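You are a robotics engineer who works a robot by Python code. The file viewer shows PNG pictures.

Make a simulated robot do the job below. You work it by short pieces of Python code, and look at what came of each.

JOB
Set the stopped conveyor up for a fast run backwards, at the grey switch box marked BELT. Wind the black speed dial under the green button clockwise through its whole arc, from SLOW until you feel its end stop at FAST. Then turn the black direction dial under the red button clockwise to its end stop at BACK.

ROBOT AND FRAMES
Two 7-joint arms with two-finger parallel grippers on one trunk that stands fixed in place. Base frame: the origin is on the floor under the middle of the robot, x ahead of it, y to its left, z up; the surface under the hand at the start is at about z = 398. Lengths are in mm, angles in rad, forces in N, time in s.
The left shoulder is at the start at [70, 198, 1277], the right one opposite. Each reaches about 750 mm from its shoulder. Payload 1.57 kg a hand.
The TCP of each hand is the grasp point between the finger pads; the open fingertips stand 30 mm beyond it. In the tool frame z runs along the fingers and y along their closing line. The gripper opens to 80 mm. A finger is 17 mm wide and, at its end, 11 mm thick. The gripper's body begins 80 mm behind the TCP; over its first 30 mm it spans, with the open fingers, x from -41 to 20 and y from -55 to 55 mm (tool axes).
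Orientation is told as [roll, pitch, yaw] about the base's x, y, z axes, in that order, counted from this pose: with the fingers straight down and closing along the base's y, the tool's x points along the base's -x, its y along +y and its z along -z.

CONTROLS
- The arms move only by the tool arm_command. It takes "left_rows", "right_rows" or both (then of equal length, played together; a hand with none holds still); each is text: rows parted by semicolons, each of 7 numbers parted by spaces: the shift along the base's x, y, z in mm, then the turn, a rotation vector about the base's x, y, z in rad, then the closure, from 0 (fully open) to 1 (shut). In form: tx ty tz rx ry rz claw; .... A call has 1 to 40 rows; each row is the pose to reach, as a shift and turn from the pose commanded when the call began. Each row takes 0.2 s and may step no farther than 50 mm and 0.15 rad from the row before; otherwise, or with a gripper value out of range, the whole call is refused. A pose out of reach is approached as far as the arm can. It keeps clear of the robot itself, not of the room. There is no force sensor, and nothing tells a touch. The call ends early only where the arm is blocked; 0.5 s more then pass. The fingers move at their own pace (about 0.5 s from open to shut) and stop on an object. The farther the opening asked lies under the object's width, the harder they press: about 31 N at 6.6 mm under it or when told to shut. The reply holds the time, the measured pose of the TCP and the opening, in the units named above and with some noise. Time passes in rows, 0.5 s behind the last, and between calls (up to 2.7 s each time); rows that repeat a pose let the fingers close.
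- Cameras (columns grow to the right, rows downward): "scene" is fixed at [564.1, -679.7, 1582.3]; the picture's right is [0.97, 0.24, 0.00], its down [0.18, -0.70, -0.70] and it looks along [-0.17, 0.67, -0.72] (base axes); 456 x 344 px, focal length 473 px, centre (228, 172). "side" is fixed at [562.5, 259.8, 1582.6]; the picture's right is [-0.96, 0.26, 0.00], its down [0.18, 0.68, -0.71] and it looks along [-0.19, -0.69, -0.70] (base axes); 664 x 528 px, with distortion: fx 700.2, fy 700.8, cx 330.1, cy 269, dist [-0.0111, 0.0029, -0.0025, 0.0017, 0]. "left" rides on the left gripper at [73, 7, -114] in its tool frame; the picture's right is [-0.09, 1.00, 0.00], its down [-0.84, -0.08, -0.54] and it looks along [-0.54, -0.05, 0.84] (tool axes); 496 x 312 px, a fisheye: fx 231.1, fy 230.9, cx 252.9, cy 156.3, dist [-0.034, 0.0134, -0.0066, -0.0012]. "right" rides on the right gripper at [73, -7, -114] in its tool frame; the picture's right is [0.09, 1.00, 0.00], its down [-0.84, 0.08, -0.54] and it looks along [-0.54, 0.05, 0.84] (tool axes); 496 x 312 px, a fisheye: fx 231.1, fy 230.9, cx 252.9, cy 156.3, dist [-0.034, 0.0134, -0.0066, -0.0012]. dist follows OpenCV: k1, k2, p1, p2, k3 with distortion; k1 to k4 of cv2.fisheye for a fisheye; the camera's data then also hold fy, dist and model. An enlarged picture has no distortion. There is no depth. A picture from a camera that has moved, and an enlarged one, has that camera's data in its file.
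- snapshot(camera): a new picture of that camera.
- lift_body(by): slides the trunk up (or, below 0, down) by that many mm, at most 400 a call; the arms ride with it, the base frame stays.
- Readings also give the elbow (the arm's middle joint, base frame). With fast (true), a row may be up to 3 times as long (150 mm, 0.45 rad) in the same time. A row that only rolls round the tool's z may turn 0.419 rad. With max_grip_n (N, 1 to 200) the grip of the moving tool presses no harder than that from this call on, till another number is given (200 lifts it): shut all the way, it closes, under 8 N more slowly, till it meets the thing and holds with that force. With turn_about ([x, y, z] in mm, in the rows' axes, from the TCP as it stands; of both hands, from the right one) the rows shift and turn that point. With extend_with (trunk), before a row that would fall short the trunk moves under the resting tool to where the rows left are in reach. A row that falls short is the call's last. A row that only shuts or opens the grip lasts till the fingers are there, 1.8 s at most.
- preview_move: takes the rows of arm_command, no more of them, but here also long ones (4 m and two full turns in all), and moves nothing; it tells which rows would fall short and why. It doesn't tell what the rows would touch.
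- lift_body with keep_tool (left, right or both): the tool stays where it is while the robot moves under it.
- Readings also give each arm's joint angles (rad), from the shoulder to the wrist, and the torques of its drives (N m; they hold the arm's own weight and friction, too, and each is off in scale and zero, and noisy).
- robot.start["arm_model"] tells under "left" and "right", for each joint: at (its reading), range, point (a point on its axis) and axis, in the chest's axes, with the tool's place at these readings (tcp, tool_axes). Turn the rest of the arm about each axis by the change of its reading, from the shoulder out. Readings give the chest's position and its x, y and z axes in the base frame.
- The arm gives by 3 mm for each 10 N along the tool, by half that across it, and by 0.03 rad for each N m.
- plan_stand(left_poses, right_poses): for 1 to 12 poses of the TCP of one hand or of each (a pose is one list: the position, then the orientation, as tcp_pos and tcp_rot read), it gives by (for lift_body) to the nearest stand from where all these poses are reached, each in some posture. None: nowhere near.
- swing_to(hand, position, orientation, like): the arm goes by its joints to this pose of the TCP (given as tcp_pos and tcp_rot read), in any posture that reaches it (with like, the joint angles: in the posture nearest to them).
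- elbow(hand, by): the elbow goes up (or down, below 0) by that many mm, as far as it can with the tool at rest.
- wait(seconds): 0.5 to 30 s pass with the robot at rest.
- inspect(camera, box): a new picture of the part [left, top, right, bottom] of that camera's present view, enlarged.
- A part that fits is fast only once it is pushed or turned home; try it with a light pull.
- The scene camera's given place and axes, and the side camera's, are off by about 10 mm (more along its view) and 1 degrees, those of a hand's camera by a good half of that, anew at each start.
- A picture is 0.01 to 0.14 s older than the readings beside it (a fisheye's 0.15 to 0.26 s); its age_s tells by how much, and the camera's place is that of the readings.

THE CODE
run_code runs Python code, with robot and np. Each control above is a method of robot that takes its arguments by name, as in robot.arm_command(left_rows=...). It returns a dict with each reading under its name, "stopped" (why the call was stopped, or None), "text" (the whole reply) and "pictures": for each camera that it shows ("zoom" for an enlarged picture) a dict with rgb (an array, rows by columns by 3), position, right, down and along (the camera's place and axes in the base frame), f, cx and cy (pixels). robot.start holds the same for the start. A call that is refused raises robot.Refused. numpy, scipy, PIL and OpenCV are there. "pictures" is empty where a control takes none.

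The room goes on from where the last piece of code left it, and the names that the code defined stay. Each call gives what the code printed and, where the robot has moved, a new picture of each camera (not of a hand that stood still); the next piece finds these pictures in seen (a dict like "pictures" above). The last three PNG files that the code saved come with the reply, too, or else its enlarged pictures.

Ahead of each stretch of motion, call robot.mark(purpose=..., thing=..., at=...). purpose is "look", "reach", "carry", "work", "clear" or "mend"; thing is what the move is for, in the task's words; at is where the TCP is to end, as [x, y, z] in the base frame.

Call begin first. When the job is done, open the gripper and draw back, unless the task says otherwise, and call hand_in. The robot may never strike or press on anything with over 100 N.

Request:
begin()

```text
The code runs in /workdir/runs/start0.
t: 0.0
left_tcp_pos: [450.8, -6.6, 1187.4]
left_tcp_rot: [0.0, 0.004, 0.002]
left_gripper_width: 79.9
left_joint angles: [1.913, 0.321, -1.546, 1.637, 1.904, -1.677, 1.339]
left_joint torques: [17.71, 1.3, 3.97, -2.21, -0.61, -0.1, 0.04]
left_elbow: [304.3, 251.7, 1359.0]
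right_tcp_pos: [341.6, -414.1, 1121.0]
right_tcp_rot: [0.002, 0.001, 0.0]
right_gripper_width: 80.0
right_joint angles: [0.74, 1.895, -0.658, 2.171, 1.827, -1.524, 0.384]
right_joint torques: [4.29, 6.82, 6.12, -1.58, -0.77, -0.07, 0.01]
right_elbow: [43.8, -441.0, 1340.5]
trunk travel left (down, up): [-850.0, 90.0]
chest position: [3.0, -1.6, 1276.4]
chest axes: [[1.0, -0.0002, -0.0022], [0.0002, 1.0, 0.0013], [0.0022, -0.0013, 1.0]]
at 0 s; pictures: scene, right, left, side
```

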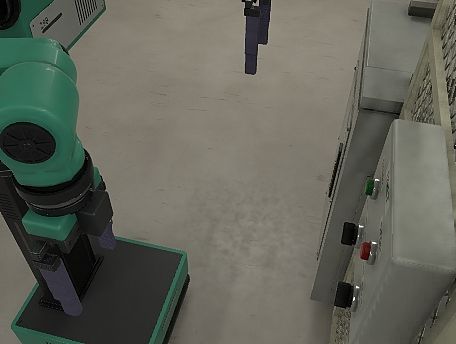

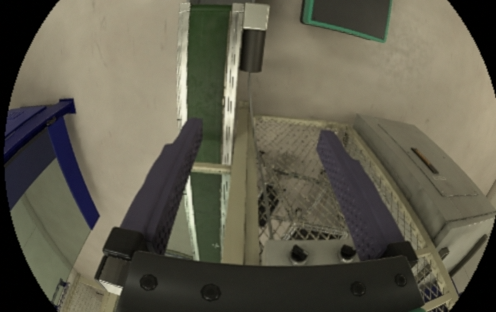

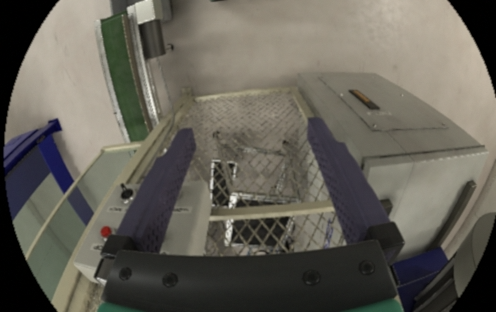

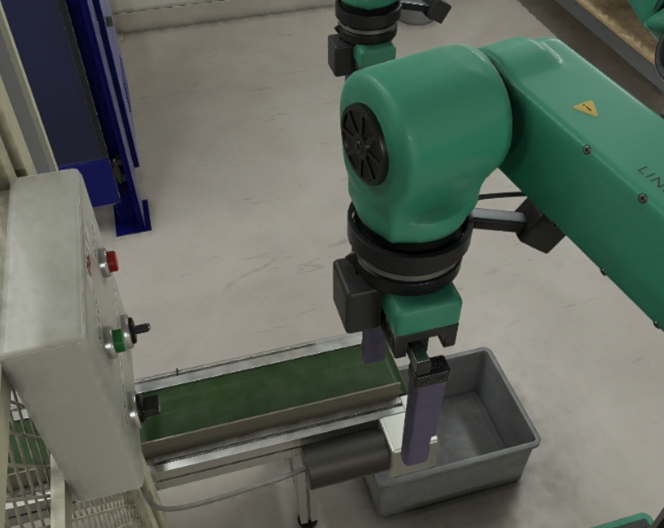

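```python
import json
from PIL import Image
print(robot.start.keys())
for k,v in robot.start['pictures'].items():
    print(k,{a:b for a,b in v.items() if a!='rgb'})
print(robot.start['arm_model'])
r1=robot.inspect(camera='scene',box=[310,150,420,330])
r2=robot.inspect(camera='side',box=[60,230,200,440])
r3=robot.inspect(camera='left',box=[60,160,220,290])
for r in (r1,r2,r3):
    print(r['text'],{a:(b if a!='rgb' else b.shape) for a,b in r['pictures']['zoom'].items()})
```

```text
dict_keys(['stopped', 'text', 't', 'left_tcp_pos', 'left_tcp_rot', 'left_gripper_width', 'left_joint angles', 'left_joint torques', 'left_elbow', 'right_tcp_pos', 'right_tcp_rot', 'right_gripper_width', 'right_joint angles', 'right_joint torques', 'right_elbow', 'trunk travel left (down, up)', 'chest position', 'chest axes', 'pictures', 'arm_model'])
scene {'position': array([ 564.1, -679.7, 1582.3]), 'right': array([0.9698, 0.2439, 0.    ]), 'down': array([ 0.1753, -0.6971, -0.6952]), 'along': array([-0.1695,  0.6742, -0.7188]), 'f': 472.6, 'cx': 228.0, 'cy': 172.0, 'age_s': 0.03}
right {'position': array([ 270. , -420.8, 1234.8]), 'right': array([-9.270e-02,  9.957e-01,  8.000e-04]), 'down': array([0.8377, 0.0776, 0.5405]), 'along': array([ 0.5382,  0.0507, -0.8413]), 'f': 231.1, 'cx': 252.9, 'cy': 156.3, 'fy': 230.9, 'dist': array([-0.034 ,  0.0134, -0.0066, -0.0012]), 'model': 'fisheye', 'age_s': 0.225}
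left {'position': array([3.7790e+02, 6.0000e-01, 1.3022e+03]), 'right': array([ 9.200e-02,  9.957e-01, -7.000e-04]), 'down': array([ 0.838 , -0.0771,  0.5402]), 'along': array([ 0.5378, -0.0503, -0.8415]), 'f': 231.1, 'cx': 252.9, 'cy': 156.3, 'fy': 230.9, 'dist': array([-0.034 ,  0.0134, -0.0066, -0.0012]), 'model': 'fisheye', 'age_s': 0.229}
side {'position': array([ 562.5,  259.8, 1582.6]), 'right': array([-0.9648,  0.2629,  0.    ]), 'down': array([ 0.1842,  0.6759, -0.7137]), 'along': array([-0.1876, -0.6885, -0.7005]), 'f': 700.2, 'cx': 330.1, 'cy': 269.0, 'fy': 700.8, 'dist': array([-0.0111,  0.0029, -0.0025,  0.0017,  0.    ]), 'model': 'radial', 'age_s': 0.031}
{'left': {'at': [1.91323, 0.32166, -1.54706, 1.63764, 1.90433, -1.67726, 1.33797], 'range': [[-1.15192, 2.96706], [-0.40143, 2.56563], [-2.56563, 2.56563], [0.03491, 2.51327], [-2.86234, 2.86234], [-2.00713, 2.00713], [-3.00197, 3.00197]], 'point': [[67.2, 135.2, 0.3], [67.2, 200.1, 0.2], [134.2, 223.8, 24.2], [298.4, 252.8, 83.8], [344.6, 171.5, 102.8], [444.9, -2.8, 124.0], [445.1, -2.9, 69.0]], 'axis': [[0.0, -1.0, 0.0013], [-0.3378, 0.0013, 0.9412], [-0.893, -0.3165, -0.32], [0.3447, -0.0238, -0.9384], [-0.2292, 0.9673, -0.1087], [-0.973, -0.2308, -0.0027], [-0.0032, 0.0018, 1.0]], 'slides': [False, False, False, False, False, False, False], 'tcp': [445.6, -3.2, -86.0], 'tool_axes': [[-1.0, -0.0001, -0.0032], [-0.0001, 1.0, -0.0018], [0.0032, -0.0018, -1.0]]}, 'right': {'at': [0.74019, 1.89525, -0.65747, 2.17084, 1.82736, -1.52455, 0.38415], 'range': [[-1.15192, 2.96706], [-0.40143, 2.56563], [-2.56563, 2.56563], [0.03491, 2.51327], [-2.86234, 2.86234], [-2.00713, 2.00713], [-3.00197, 3.00197]], 'point': [[67.2, -131.8, 0.6], [67.2, -196.6, 0.7], [51.1, -267.7, 18.4], [40.5, -438.8, 62.8], [135.3, -429.4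, 65.9], [336.5, -410.1, 57.5], [336.6, -410.2, 2.5]], 'axis': [[0.0, -1.0, 0.0013], [-0.7369, -0.0009, -0.676], [-0.2156, -0.9475, 0.2362], [-0.0567, 0.2537, 0.9656], [0.9263, 0.3743, -0.0439], [0.3748, -0.9271, 0.0028], [0.0032, -0.0017, -1.0]], 'slides': [False, False, False, False, False, False, False], 'tcp': [337.1, -410.4, -152.5], 'tool_axes': [[-1.0, 0.0, -0.0032], [0.0, 1.0, -0.0017], [0.0032, -0.0017, -1.0]]}}
1.91 times; it has an f, cx and cy of its own {'position': array([ 564.1, -679.7, 1582.3]), 'right': array([0.9698, 0.2439, 0.    ]), 'down': array([ 0.1753, -0.6971, -0.6952]), 'along': array([-0.1695,  0.6742, -0.7188]), 'f': 903.1, 'cx': 20.3, 'cy': 42.0, 'age_s': 0.03, 'rgb': (344, 456, 3)}
2.48 times; it has an f, cx and cy of its own {'position': array([ 562.5,  259.8, 1582.6]), 'right': array([-0.9648,  0.2629,  0.    ]), 'down': array([ 0.1842,  0.6759, -0.7137]), 'along': array([-0.1876, -0.6885, -0.7005]), 'f': 1737.3, 'cx': 830.4, 'cy': 96.5, 'age_s': 0.031, 'rgb': (524, 664, 3)}
1.67 times; it has an f, cx and cy of its own {'position': array([3.7790e+02, 6.0000e-01, 1.3022e+03]), 'right': array([ 9.200e-02,  9.957e-01, -7.000e-04]), 'down': array([ 0.838 , -0.0771,  0.5402]), 'along': array([ 0.5378, -0.0503, -0.8415]), 'f': 385.7, 'cx': 551.1, 'cy': 53.4, 'age_s': 0.229, 'rgb': (496, 496, 3)}
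at 0 s; pictures: 002_zoom.png, 003_zoom.png, 004_zoom.png
```

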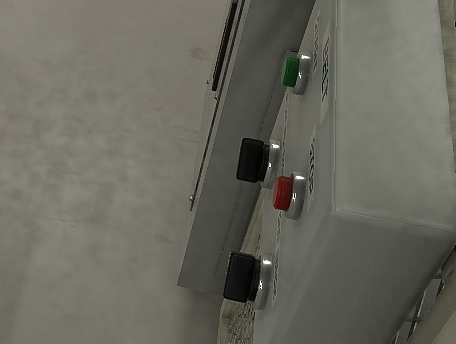

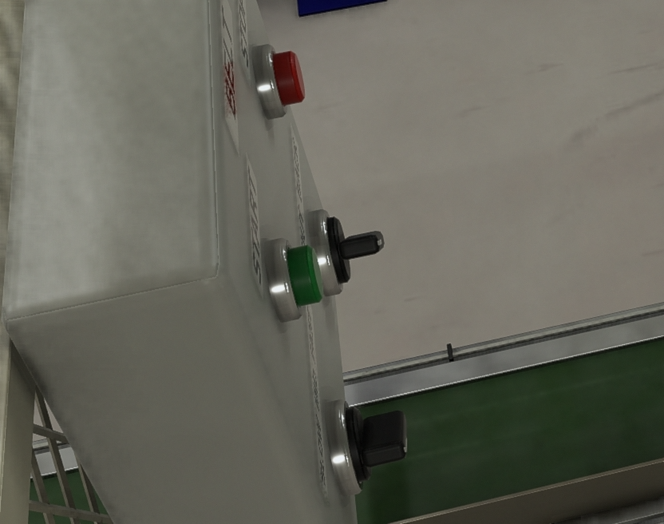

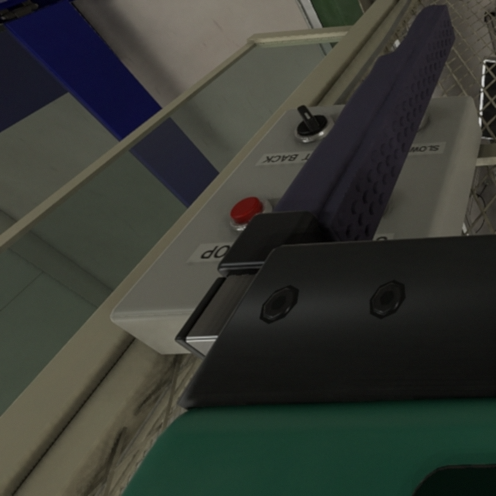

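```python
Z={}
def zoom(name,cam,box):
    r=robot.inspect(camera=cam,box=box); p=r['pictures']['zoom']; Z[name]=p
    print(name,r['text'],p['rgb'].shape,p['f'],p['cx'],p['cy']); return p
zoom('sc1','scene',[325,210,385,255]);zoom('sc2','scene',[320,272,380,317]);zoom('r1','right',[270,225,370,280])
```

```text
sc1 7.60 times; it has an f, cx and cy of its own (344, 456, 3) 3591.5 -737.2 -287.8
sc2 7.60 times; it has an f, cx and cy of its own (344, 456, 3) 3591.5 -699.2 -759.0
r1 3.82 times; it has an f, cx and cy of its own (496, 496, 3) 882.0 -68.0 -186.2
at 0 s; pictures: 005_zoom.png, 006_zoom.png, 007_zoom.png
```

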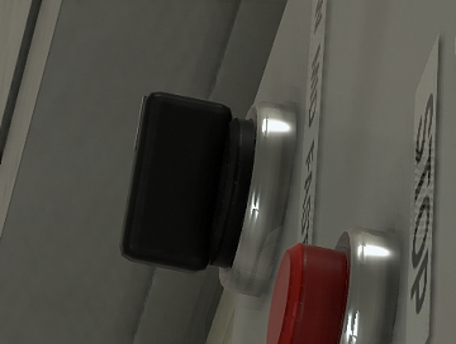

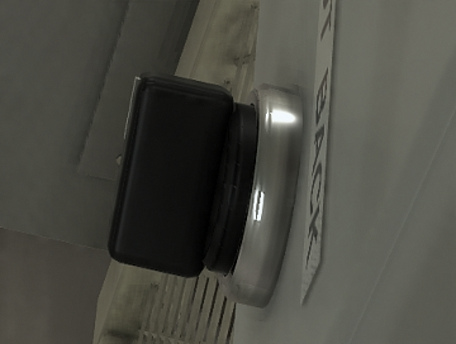

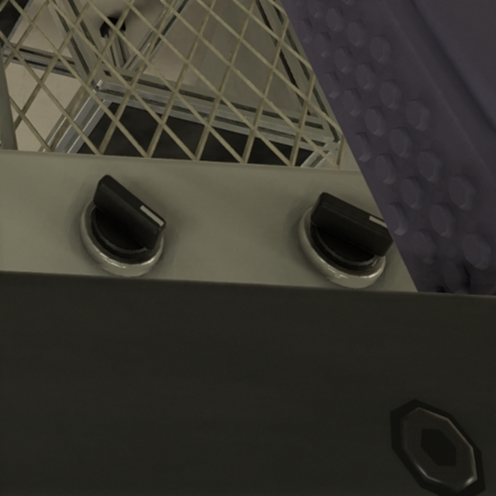

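```python
zoom('sd1','side',[110,370,190,440]);zoom('sd2','side',[90,300,170,365]);zoom('l1','left',[100,170,160,220])
```

```text
sd1 7.42 times; it has an f, cx and cy of its own (524, 664, 3) 5193.6 1673.5 -750.9
sd2 8.02 times; it has an f, cx and cy of its own (524, 664, 3) 5612.8 1941.1 -249.7
l1 5.44 times; it has an f, cx and cy of its own (496, 496, 3) 1257.3 1034.4 -7.5
at 0 s; pictures: 008_zoom.png, 009_zoom.png, 010_zoom.png
```

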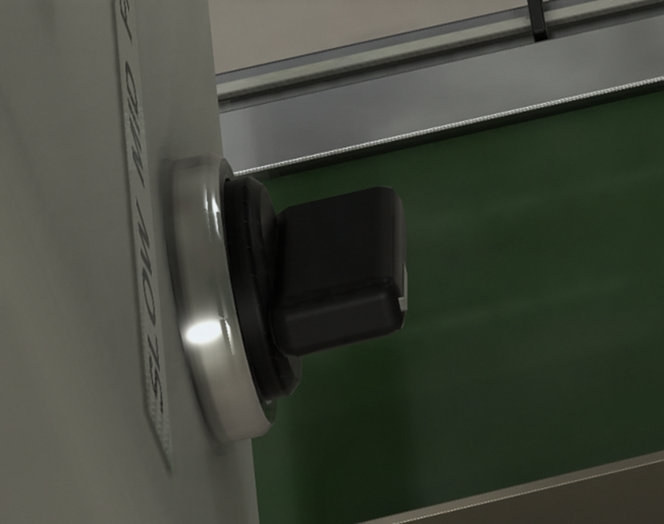

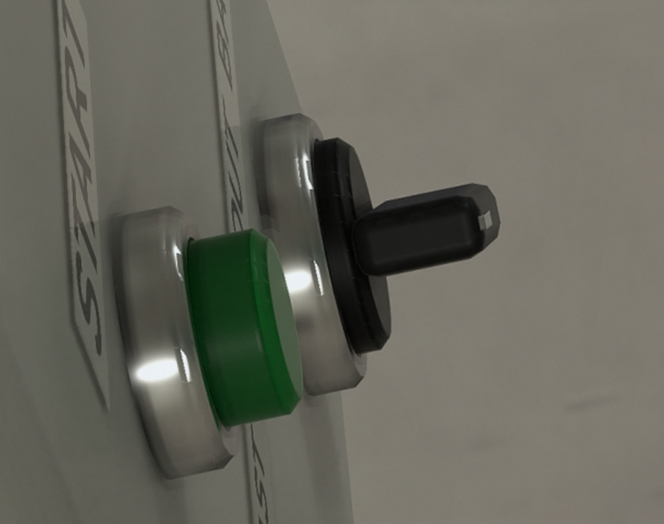

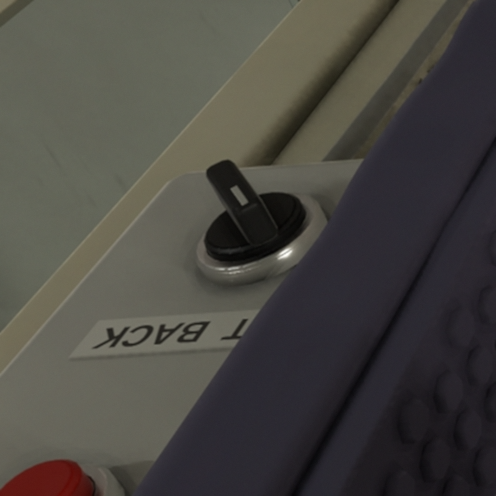

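```python
def ray(p,u,v):
    d=p['right']*(u-p['cx'])/p['f']+p['down']*(v-p['cy'])/p['f']+p['along']
    return np.array(p['position'],float),d/np.linalg.norm(d)
def tri(obs):
    A=np.zeros((3,3));b=np.zeros(3);R=[]
    for n,u,v in obs:
        o,d=ray(Z[n] if isinstance(n,str) else n,u,v);M=np.eye(3)-np.outer(d,d);A+=M;b+=M@o;R.append((o,M))
    x=np.linalg.solve(A,b)
    return x.round(1),[round(float(np.linalg.norm(M@(x-o))),1) for o,M in R]
print('Dmark',tri([('l1',238,195),('r1',152,215),('sd2',486,221),('sc2',130,110)]))
print('Dmark',tri([('l1',238,195),('r1',152,215)]))
print('Dmark',tri([('sd2',486,221),('sc2',130,110)]))
print('Smark',tri([('r1',380,222),('sd1',404,290),('sc1',141,122)]))
print('Smark',tri([('sd1',404,290),('sc1',141,122)]))
print('Dcenter',tri([('l1',229,183),('r1',135,200),('sd2',487,218),('sc2',122,168)]))
print('Scenter',tri([('r1',358,214),('sd1',400,255),('sc1',134,175)]))
Z['a']=r1['pictures']['zoom'];Z['b']=r2['pictures']['zoom'];Z['c']=r3['pictures']['zoom']
print('red',tri([('a',277,192),('b',297,77),('c',246,209)]))
print('green',tri([('a',286,71),('b',315,274)]))
print('corner top front -y',tri([('a',333,211),('c',112,315)]))
zoom('boxsc','scene',[330,100,456,344]);zoom('boxsd','side',[0,150,200,510]);zoom('rr','right',[200,150,420,300])
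```

```text
Dmark (array([ 629.8, -290.7,  987.6]), [4.7, 8.6, 6.5, 10.4])
Dmark (array([ 631.6, -285.2,  993. ]), [1.4, 1.4])
Dmark (array([ 627.3, -297.1,  978. ]), [2.8, 2.8])
Smark (array([ 627.8, -181.2,  985.8]), [8.0, 5.9, 7.7])
Smark (array([ 627.1, -183.7,  976.9]), [3.4, 3.4])
Dcenter (array([ 630.3, -297.9,  980.1]), [4.7, 9.2, 6.4, 11.1])
Scenter (array([ 628.2, -190.7,  981.3]), [8.8, 6.0, 8.6])
red (array([ 645.6, -299.9, 1085.2]), [4.6, 6.5, 8.6])
green (array([ 642.3, -192. , 1082.2]), [3.7, 3.7])
corner top front -y (array([ 667.4, -363.7, 1160.7]), [5.1, 5.1])
boxsc 1.41 times; it has an f, cx and cy of its own (344, 456, 3) 666.2 134.6 101.5
boxsd 1.45 times; it has an f, cx and cy of its own (524, 664, 3) 1012.9 495.6 171.8
rr 1.53 times; it has an f, cx and cy of its own (496, 496, 3) 352.7 96.7 82.0
at 0 s; pictures: 011_zoom.png, 012_zoom.png, 013_zoom.png
```

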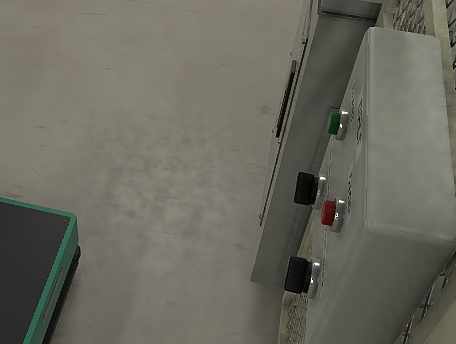

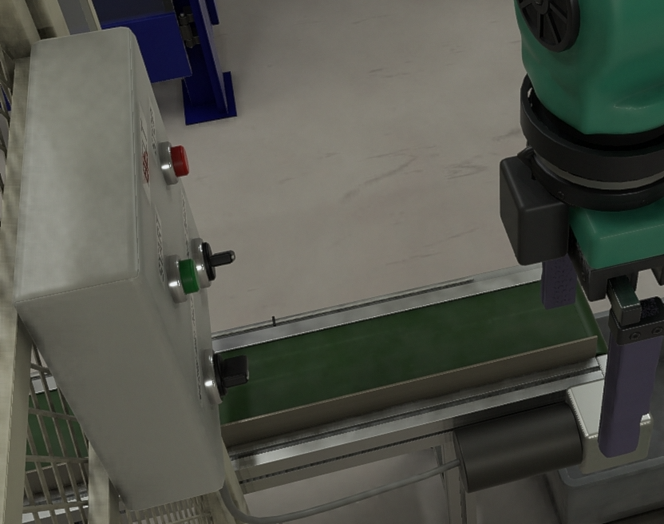

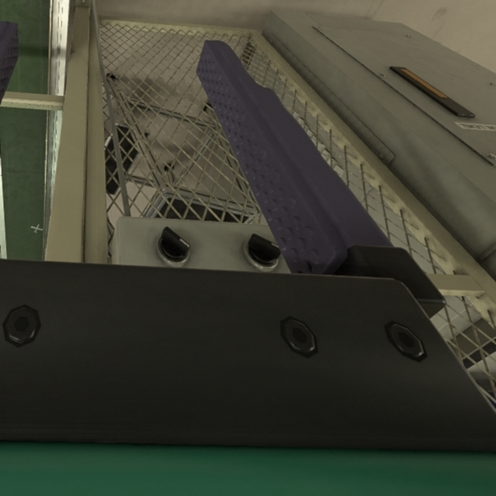

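```python
from scipy.spatial.transform import Rotation as Rot
from scipy.optimize import least_squares
AM=robot.start['arm_model']['right']
R0=np.array([[-1,0,0],[0,1,0],[0,0,-1.]]).T
def Rtool(rpy): return Rot.from_euler('xyz',rpy).as_matrix()@R0
def rpy_of(R): return Rot.from_matrix(R@R0.T).as_euler('xyz')
chest=np.array(robot.start['chest position']);CA=np.array(robot.start['chest axes']).T
def fk(q,all=False):
    R=np.eye(3);t=np.zeros(3);P=[]
    for i in range(7):
        a=np.array(AM['axis'][i]);a=a/np.linalg.norm(a);p=np.array(AM['point'][i])
        P.append(chest+CA@(R@p+t))
        Ri=Rot.from_rotvec(a*(q[i]-AM['at'][i])).as_matrix()
        t=R@(p-Ri@p)+t;R=R@Ri
    pos=chest+CA@(R@np.array(AM['tcp'])+t);RR=CA@R@np.array(AM['tool_axes']).T
    return (pos,RR,P) if all else (pos,RR)
q0=np.array(robot.start['right_joint angles'])
print(fk(q0))
rng=np.array(AM['range'])
def ik(pos,R,qi):
    def f(q):
        p,RR=fk(q);return np.r_[(p-pos),300*Rot.from_matrix(RR@R.T).as_rotvec(),1.0*(q-qi)]
    s=least_squares(f,np.clip(qi,rng[:,0]+1e-3,rng[:,1]-1e-3),bounds=(rng[:,0],rng[:,1]));return s.x,np.linalg.norm(s.fun[:6])
def Rface(deg): return Rot.from_rotvec([np.radians(deg),0,0]).as_matrix()@Rot.from_rotvec([0,-np.pi/2,0]).as_matrix()@R0
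p0=np.array(robot.start['right_tcp_pos']);Rs=Rtool(robot.start['right_tcp_rot'])
for roll in (-60,120):
    pt=np.array([540,-190,982.]);Rt=Rface(roll);rv=Rot.from_matrix(Rt@Rs.T).as_rotvec();q=q0.copy()
    for s in np.linspace(0,1,21)[1:]:
        q,e=ik(p0+s*(pt-p0),Rot.from_rotvec(s*rv).as_matrix()@Rs,q)
    print(roll,np.linalg.norm(rv),q.round(2),e,fk(q,True)[2][3])
    for dr in (0,40,80,120,160):
        q,e=ik(np.array([615,-190,982.]),Rface(roll+dr),q);print('  ',dr,q.round(2),round(e,1))
    rows=';'.join(' '.join('%.4f'%x for x in np.r_[s*(pt-p0),s*rv,0.5*s]) for s in np.linspace(0,1,21)[1:])
    print(robot.preview_move(right_rows=rows)['text'])
```

```text
(array([ 339.7081478 , -411.79377889, 1122.38305208]), array([[-1.00000713e+00, -1.69017462e-04,  9.11720111e-04],
       [-1.60934638e-04,  1.00000227e+00, -2.37751580e-04],
       [-9.11940690e-04, -2.37462560e-04, -1.00000939e+00]]))
-60 1.82514648076727 [ 1.35  0.72 -2.53  1.59 -0.72 -1.39  1.63] 0.0013612985600518315 [ 259.47436307 -350.26475837 1211.3877791 ]
   0 [ 1.35  0.58 -2.49  1.28 -0.65 -1.19  1.73] 0.0
   40 [ 1.27  0.63 -2.35  1.27 -0.72 -1.15  2.37] 0.0
   80 [ 1.16  0.68 -2.17  1.25 -0.83 -1.09  3.  ] 0.0
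   120 [ 0.15  0.32 -0.38  1.34 -1.57 -0.33  3.  ] 30.1
   160 [ 0.18 -0.4   0.33  1.23 -1.01  0.31  2.28] 0.0
right hand would fall short: row 7, 8, 9, 10, 11, 12, 13, 14, 15, 16, 17, 18 (row 7: joint 3, 4 at its end (1 is at the shoulder); short by 16.0 mm and 0.087 rad; another posture of the arm reaches the last pose; with extend_with the robot looks for a place from which the rows are in reach)
120 2.417926798845374 [ 1.1   0.89 -1.91  1.89  2.38  1.27  1.08] 0.0016251970316163678 [ 225.10911556 -375.12055604 1187.68359346]
   0 [ 1.13  0.72 -1.84  1.57  2.44  1.08  1.14] 0.0
   40 [ 1.03  0.75 -1.69  1.58  2.39  1.03  1.78] 0.0
   80 [ 0.92  0.77 -1.55  1.59  2.35  0.98  2.42] 0.0
   120 [ 0.72  0.76 -1.27  1.6   2.27  0.87  3.  ] 0.0
   160 [ 0.12  0.31 -0.24  1.61  2.2   0.25  3.  ] 0.0
right hand would fall short: row 13, 14, 15, 16, 17, 18, 19, 20 (row 13: joint 3 at its end (1 is at the shoulder); short by 11.0 mm and 0.087 rad; another posture of the arm reaches the last pose; with extend_with the robot looks for a place from which the rows are in reach)
at 0 s; pictures: scene, side
```

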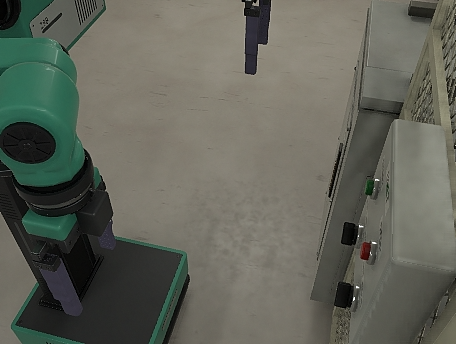

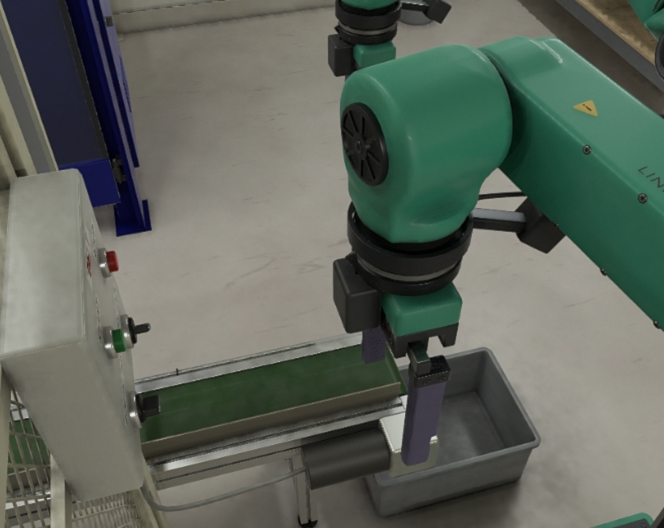

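```python
np.set_printoptions(suppress=True,linewidth=160)
rs=np.random.RandomState(0)
for roll in (-60,120):
    sols=[]
    for k in range(120):
        qi=rng[:,0]+rs.rand(7)*(rng[:,1]-rng[:,0])
        q,e=ik(np.array([540,-190,982.]),Rface(roll),qi)
        if e<0.5 and q[6]<0.3: sols.append(q)
    sols.sort(key=lambda q:np.linalg.norm(q-q0))
    print('roll',roll)
    for q in sols[:22]: print(q.round(2),round(np.linalg.norm(q-q0),2),fk(q,True)[2][3].round())
```

```text
roll -60
[-0.22 -0.22 -0.04  1.8   0.28 -0.02 -1.55] 3.78 [  44. -143. 1033.]
[-0.22 -0.22 -0.04  1.81  0.33 -0.03 -1.6 ] 3.78 [  44. -143. 1033.]
[-0.22 -0.22 -0.03  1.83  0.4  -0.04 -1.67] 3.79 [  44. -142. 1033.]
[-0.21 -0.22 -0.05  1.74 -0.    0.04 -1.27] 3.8 [  46. -143. 1033.]
[-0.22 -0.23 -0.02  1.84  0.5  -0.07 -1.78] 3.81 [  44. -141. 1033.]
[-0.22 -0.23 -0.02  1.85  0.51 -0.07 -1.78] 3.81 [  44. -141. 1033.]
[-0.21 -0.22 -0.05  1.73 -0.04  0.05 -1.24] 3.81 [  46. -142. 1033.]
[-0.22 -0.24 -0.    1.86  0.6  -0.09 -1.88] 3.83 [  44. -138. 1034.]
[-0.21 -0.23 -0.03  1.69 -0.21  0.08 -1.08] 3.86 [  48. -140. 1033.]
[ 0.27  0.86 -0.91  1.92  2.15  0.87 -2.39] 3.86 [ 134. -374. 1108.]
[ 0.47  0.92 -1.16  1.91  2.2   0.98 -2.3 ] 3.87 [ 158. -382. 1129.]
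[ 0.49  0.93 -1.19  1.91  2.21  0.99 -2.29] 3.87 [ 161. -382. 1131.]
[ 0.56  0.93 -1.27  1.91  2.22  1.03 -2.27] 3.88 [ 168. -384. 1137.]
[-0.2  -0.24 -0.02  1.68 -0.29  0.1  -1.  ] 3.89 [  49. -138. 1033.]
[-0.2  -0.24 -0.02  1.67 -0.3   0.1  -0.99] 3.89 [  49. -138. 1034.]
[-0.22 -0.27  0.04  1.89  0.74 -0.14 -2.04] 3.89 [  45. -132. 1035.]
[ 0.04  0.72 -0.61  1.93  2.1   0.69 -2.52] 3.92 [ 101. -351. 1080.]
[-0.2  -0.25 -0.01  1.66 -0.36  0.11 -0.94] 3.92 [  49. -136. 1034.]
[-0.01  0.68 -0.54  1.93  2.09  0.64 -2.56] 3.94 [  93. -344. 1073.]
[ 0.78  0.94 -1.52  1.9   2.28  1.12 -2.19] 3.94 [ 190. -384. 1157.]
[ 0.82  0.94 -1.57  1.9   2.29  1.14 -2.17] 3.96 [ 195. -384. 1161.]
[-0.21 -0.31  0.08  1.9   0.86 -0.19 -2.18] 3.96 [  47. -124. 1038.]
roll 120
[-0.19  0.35 -0.19  1.92  2.15  0.3   0.24] 2.64 [  53. -280. 1039.]
[-0.22  0.17  0.02  1.82  2.76  0.04 -0.5 ] 2.93 [  44. -240. 1030.]
[-0.22  0.16  0.03  1.8   2.86  0.02 -0.6 ] 2.99 [  44. -239. 1030.]
[-0.22  0.16  0.03  1.8   2.86  0.02 -0.6 ] 2.99 [  44. -239. 1030.]
[-0.22  0.16  0.03  1.8   2.86  0.02 -0.6 ] 2.99 [  44. -239. 1030.]
[ 1.12  0.84 -2.18  1.56 -0.9  -1.27 -1.65] 3.94 [ 228. -370. 1182.]
[ 1.12  0.84 -2.19  1.56 -0.9  -1.27 -1.64] 3.94 [ 228. -370. 1182.]
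[ 1.16  0.83 -2.25  1.57 -0.87 -1.29 -1.63] 3.95 [ 233. -367. 1187.]
[ 0.88  0.9  -1.87  1.55 -1.03 -1.15 -1.73] 3.95 [ 202. -377. 1158.]
[ 0.87  0.9  -1.85  1.55 -1.03 -1.15 -1.73] 3.95 [ 200. -377. 1157.]
[ 0.85  0.9  -1.82  1.54 -1.05 -1.14 -1.74] 3.96 [ 198. -377. 1155.]
[ 1.31  0.75 -2.46  1.58 -0.76 -1.37 -1.55] 3.96 [ 253. -356. 1205.]
[ 1.32  0.74 -2.48  1.59 -0.75 -1.37 -1.54] 3.96 [ 254. -354. 1207.]
[ 0.81  0.9  -1.77  1.54 -1.06 -1.12 -1.75] 3.96 [ 194. -378. 1152.]
[ 1.37  0.7  -2.57  1.59 -0.7  -1.41 -1.5 ] 3.97 [ 263. -347. 1214.]
[ 1.37  0.7  -2.57  1.59 -0.7  -1.41 -1.5 ] 3.97 [ 263. -347. 1214.]
[ 1.37  0.7  -2.57  1.59 -0.7  -1.41 -1.5 ] 3.97 [ 263. -347. 1214.]
[ 0.76  0.91 -1.7   1.54 -1.09 -1.1  -1.77] 3.97 [ 189. -378. 1147.]
[ 0.69  0.91 -1.61  1.54 -1.13 -1.07 -1.79] 3.99 [ 181. -378. 1140.]
[ 0.61  0.9  -1.51  1.53 -1.17 -1.03 -1.8 ] 4.02 [ 173. -377. 1133.]
[ 0.58  0.9  -1.47  1.53 -1.18 -1.01 -1.81] 4.03 [ 170. -377. 1130.]
[ 0.55  0.89 -1.42  1.53 -1.2  -1.   -1.82] 4.04 [ 166. -376. 1127.]
at 0 s; pictures: none, as the robot has not moved
```

```python
for roll,qi in ((-60,[0.47,0.92,-1.16,1.91,2.2,0.98,-2.3]),(120,[-0.1,0.55,-0.4,1.92,2.1,0.5,0.3])):
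    q1,e=ik(np.array([530,-190,982.]),Rface(roll),np.array(qi));print(roll,q1.round(2),rpy_of(Rface(roll)))
    for s in np.linspace(0,1,11):
        p,R,P=fk(q0+s*(q1-q0),True)
        print('  ',p.round(),'z',R[:,2].round(2),'cam',(p+R@[73,-7,-114]).round(),'wrist',P[5].round(),'elb',P[3].round())
    q=q1
    for y,a,b in ((-190,0,130),(-297,15,115)):
      for dr in (a,b):
        q,e=ik(np.array([615,y,982.]),Rface(roll+dr),q) if dr==a else ik(np.array([615,y,982.]),Rface(roll+dr),q+np.r_[np.zeros(6),np.radians(b-a)]);print('     ',y,dr,q.round(2),round(e,1))
      q=q-np.r_[np.zeros(6),np.radians(b-a)]
```

```text
-60 [ 0.45  0.94 -1.16  1.95  2.19  1.   -2.3 ] [-1.57079633 -0.52359878  1.57079633]
   [ 340. -412. 1122.] z [ 0. -0. -1.] cam [ 267. -419. 1236.] wrist [ 340. -412. 1332.] elb [  44. -441. 1338.]
   [ 384. -362. 1090.] z [ 0.14  0.21 -0.97] cam [ 301. -411. 1185.] wrist [ 354. -406. 1293.] elb [  61. -446. 1320.]
   [ 424. -312. 1070.] z [ 0.28  0.4  -0.87] cam [ 337. -393. 1136.] wrist [ 366. -396. 1253.] elb [  77. -448. 1301.]
   [ 458. -267. 1059.] z [ 0.4   0.55 -0.73] cam [ 374. -368. 1093.] wrist [ 374. -382. 1213.] elb [  92. -449. 1280.]
   [ 487. -230. 1054.] z [ 0.52  0.64 -0.57] cam [ 407. -339. 1059.] wrist [ 378. -364. 1173.] elb [ 106. -447. 1259.]
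   [ 512. -203. 1052.] z [ 0.64  0.66 -0.39] cam [ 436. -313. 1032.] wrist [ 378. -342. 1134.] elb [ 118. -442. 1237.]
   [ 531. -186. 1048.] z [ 0.75  0.62 -0.24] cam [ 456. -293. 1012.] wrist [ 374. -317. 1098.] elb [ 128. -435. 1215.]
   [ 544. -179. 1040.] z [ 0.85  0.52 -0.11] cam [ 465. -279.  995.] wrist [ 366. -288. 1064.] elb [ 137. -426. 1193.]
   [ 549. -179. 1026.] z [ 0.93  0.37 -0.03] cam [ 462. -271.  979.] wrist [ 355. -257. 1033.] elb [ 144. -414. 1172.]
   [ 545. -184. 1007.] z [0.98 0.19 0.01] cam [ 445. -265.  964.] wrist [ 339. -224. 1005.] elb [ 150. -401. 1151.]
   [ 530. -190.  982.] z [ 1. -0.  0.] cam [ 416. -257.  952.] wrist [ 320. -190.  982.] elb [ 153. -385. 1131.]
      -190 0 [ 0.62  0.75 -1.13  1.6   2.24  0.81 -2.29] 0.0
      -190 130 [ 0.62  0.74 -1.13  1.6   2.24  0.81 -0.02] 0.0
      -297 15 [ 0.56  0.94 -1.06  1.55  2.08  0.66 -1.75] 0.0
      -297 115 [ 0.56  0.94 -1.06  1.55  2.08  0.66 -0.01] 0.0
120 [-0.16  0.52 -0.34  1.96  2.07  0.48  0.45] [ 1.57079633  0.52359878 -1.57079633]
   [ 340. -412. 1122.] z [ 0. -0. -1.] cam [ 267. -419. 1236.] wrist [ 340. -412. 1332.] elb [  44. -441. 1338.]
   [ 385. -352. 1091.] z [ 0.11  0.2  -0.97] cam [ 301. -385. 1191.] wrist [ 362. -395. 1295.] elb [  70. -447. 1315.]
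   [ 421. -289. 1070.] z [ 0.21  0.42 -0.89] cam [ 328. -344. 1151.] wrist [ 378. -376. 1256.] elb [  91. -449. 1286.]
   [ 450. -230. 1060.] z [ 0.29  0.6  -0.74] cam [ 348. -298. 1118.] wrist [ 388. -356. 1216.] elb [ 108. -446. 1255.]
   [ 474. -180. 1059.] z [ 0.38  0.73 -0.56] cam [ 364. -252. 1093.] wrist [ 393. -334. 1177.] elb [ 118. -439. 1221.]
   [ 495. -145. 1063.] z [ 0.49  0.79 -0.36] cam [ 376. -209. 1076.] wrist [ 392. -312. 1138.] elb [ 122. -427. 1187.]
   [ 514. -126. 1067.] z [ 0.61  0.77 -0.16] cam [ 387. -173. 1065.] wrist [ 385. -288. 1101.] elb [ 120. -412. 1154.]
   [ 531. -124. 1065.] z [ 0.75  0.67 -0.01] cam [ 398. -146. 1056.] wrist [ 374. -264. 1066.] elb [ 112. -392. 1123.]
   [ 542. -137. 1051.] z [0.87 0.49 0.08] cam [ 407. -129. 1047.] wrist [ 359. -239. 1035.] elb [  99. -370. 1095.]
   [ 543. -161. 1023.] z [0.96 0.25 0.08] cam [ 414. -122. 1033.] wrist [ 341. -215. 1007.] elb [  82. -344. 1072.]
   [ 530. -190.  982.] z [ 1. -0. -0.] cam [ 416. -123. 1012.] wrist [ 320. -190.  982.] elb [  61. -315. 1054.]
      -190 0 [ 0.17  0.42 -0.4   1.62  2.13  0.38  0.41] 0.0
      -190 130 [ 0.17  0.42 -0.4   1.62  2.13  0.38  2.68] 0.0
      -297 15 [ 0.1   0.5  -0.12  1.54  2.21  0.09  0.66] 0.0
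      -297 115 [ 0.1   0.5  -0.12  1.54  2.21  0.09  2.4 ] 0.0
at 0 s; pictures: none, as the robot has not moved
```

```python
robot.mark(purpose='reach',thing='black speed dial under the green button',at=[615,-189,983])
q1,e=ik(np.array([548,-189,983.]),Rface(-60),np.array([0.47,0.92,-1.16,1.91,2.2,0.98,-2.3]))
r=robot.swing_to(hand='right',position=[548,-189,983],orientation=list(map(float,rpy_of(Rface(-60)))),like=list(map(float,q1)))
print(r['text'])
```

```text
t: 3.7
left_tcp_pos: [450.9, -6.0, 1188.3]
left_tcp_rot: [0.002, 0.004, 0.002]
left_gripper_width: 79.9
left_joint angles: [1.915, 0.321, -1.545, 1.637, 1.908, -1.681, 1.339]
left_joint torques: [17.89, 1.41, 3.98, -2.34, -0.63, -0.11, 0.05]
left_elbow: [304.3, 251.7, 1359.0]
right_tcp_pos: [549.8, -189.3, 983.8]
right_tcp_rot: [-1.57, -0.527, 1.57]
right_gripper_width: 80.0
right_joint angles: [0.463, 0.908, -1.124, 1.906, 2.211, 0.958, -2.32]
right_joint torques: [7.53, 3.66, 5.26, 3.97, -0.76, 0.22, -0.04]
right_elbow: [157.8, -379.3, 1127.2]
trunk travel left (down, up): [-850.0, 90.0]
chest position: [2.4, -0.5, 1276.9]
chest axes: [[1.0, 0.0, -0.0026], [0.0, 1.0, 0.0007], [0.0026, -0.0007, 1.0]]
at 4 s; pictures: scene, right, side
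```

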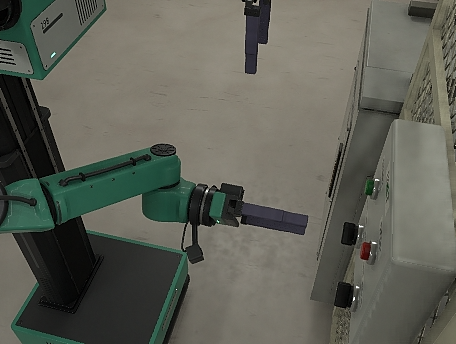

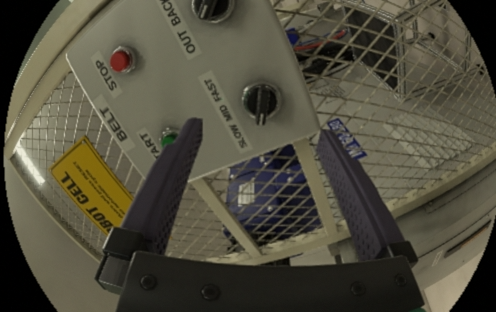

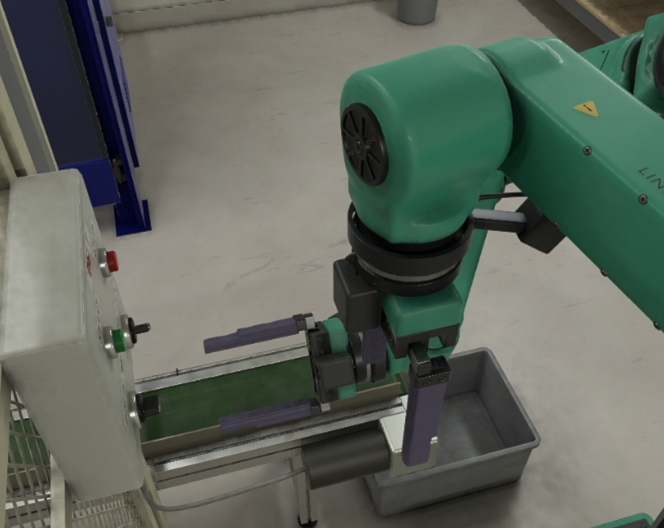

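```python
S1=dict(seen);rd1=r
zoom('h1','right',[222,65,302,140]);zoom('sc3','scene',[280,195,380,255]);zoom('sd3','side',[120,320,260,440])
```

```text
h1 5.76 times; it has an f, cx and cy of its own (496, 496, 3) 1332.0 190.0 579.7
sc3 4.56 times; it has an f, cx and cy of its own (344, 456, 3) 2154.9 -237.1 -69.7
sd3 4.34 times; it has an f, cx and cy of its own (524, 664, 3) 3036.1 941.7 -221.5
at 4 s; pictures: 019_zoom.png, 020_zoom.png, 021_zoom.png
```

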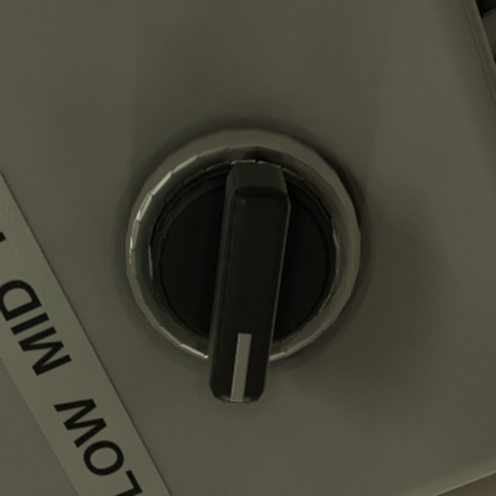

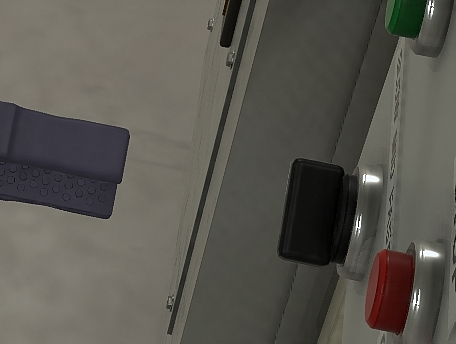

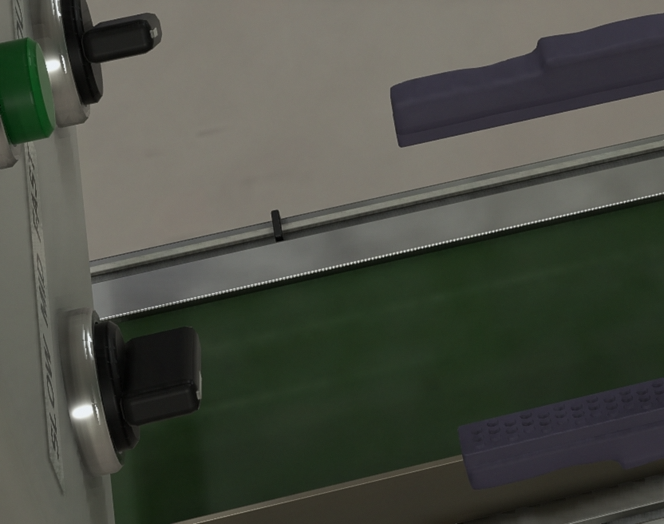

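```python
zoom('h2','right',[60,0,330,185]);zoom('h3','right',[170,80,350,170]);zoom('h4','right',[90,0,250,90])
```

```text
h2 1.06 times; it has an f, cx and cy of its own (496, 496, 3) 246.0 390.8 385.2
h3 2.48 times; it has an f, cx and cy of its own (496, 496, 3) 573.9 225.9 335.8
h4 1.91 times; it has an f, cx and cy of its own (496, 496, 3) 440.5 501.5 554.0
at 4 s; pictures: 022_zoom.png, 023_zoom.png, 024_zoom.png
```

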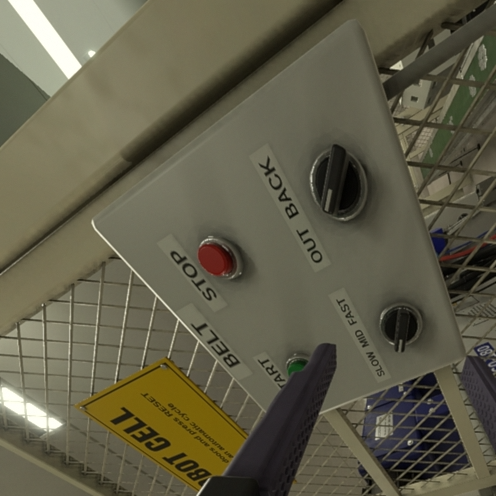

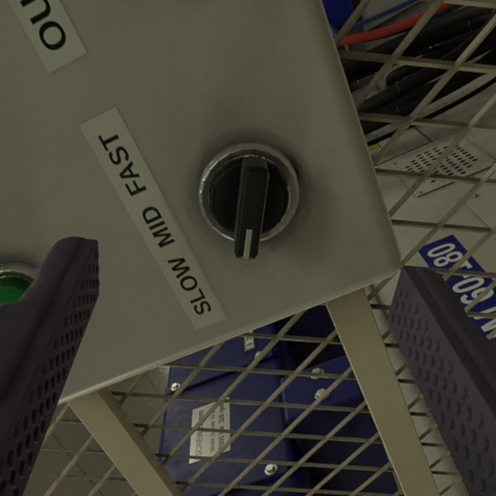

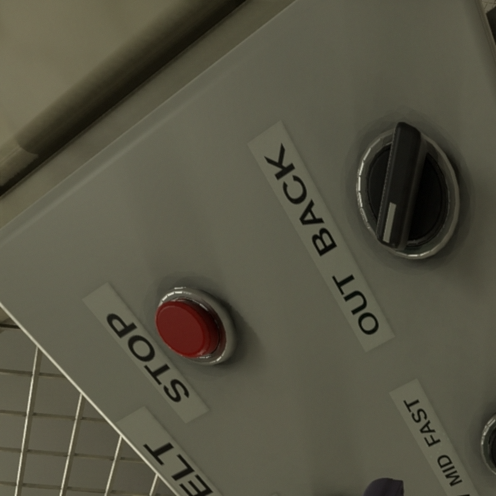

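```python
import cv2
def proj(p,X):
    d=np.array(X,float)-p['position'];z=d@p['along']
    return np.array([p['cx']+p['f']*(d@p['right'])/z,p['cy']+p['f']*(d@p['down'])/z])
def pose(r): return np.array(r['right_tcp_pos']),Rtool(r['right_tcp_rot'])
tp,tR=pose(rd1)
for n in ('sc3','sd3','h3'):
    im=cv2.resize(Z[n]['rgb'].copy(),None,fx=2,fy=2,interpolation=cv2.INTER_CUBIC)
    im=np.clip((im/255.)**0.7*255,0,255).astype(np.uint8)
    for sy in (-1,1):
        pts=[proj(Z[n],tp+tR@[x,sy*y,30]) for x,y in ((-8.5,40),(8.5,40),(8.5,51),(-8.5,51))]
        print(n,sy,np.round(pts,1).tolist())
        cv2.polylines(im,[np.int32(np.array(pts)*2)],True,(255,255,0),1)
    Image.fromarray(im).save(n+'_ov.png')
print(Z['h3']['position'],Z['h3']['right'],Z['h3']['down'],Z['h3']['along'])
```

```text
sc3 -1 [[156.3, 106.2], [147.6, 155.7], [149.2, 150.6], [158.1, 100.4]]
sc3 1 [[144.8, 143.3], [136.9, 188.2], [135.6, 192.1], [143.4, 147.8]]
sd3 -1 [[348.5, 167.8], [345.5, 143.0], [337.0, 100.1], [339.8, 124.0]]
sd3 1 [[409.7, 476.0], [405.5, 445.3], [413.4, 485.5], [417.8, 517.0]]
h3 -1 [[79.7, 287.5], [76.9, 232.5], [36.0, 229.0], [41.2, 284.3]]
h3 1 [[352.7, 309.5], [365.6, 257.2], [404.2, 260.4], [389.3, 312.5]]
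[ 433.1 -255.1  951.4] [ 0.0003  0.4217 -0.9068] [-0.5423  0.7619  0.3541] [0.8402 0.4917 0.2289]
at 4 s; pictures: sc3_ov.png, sd3_ov.png, h3_ov.png
```

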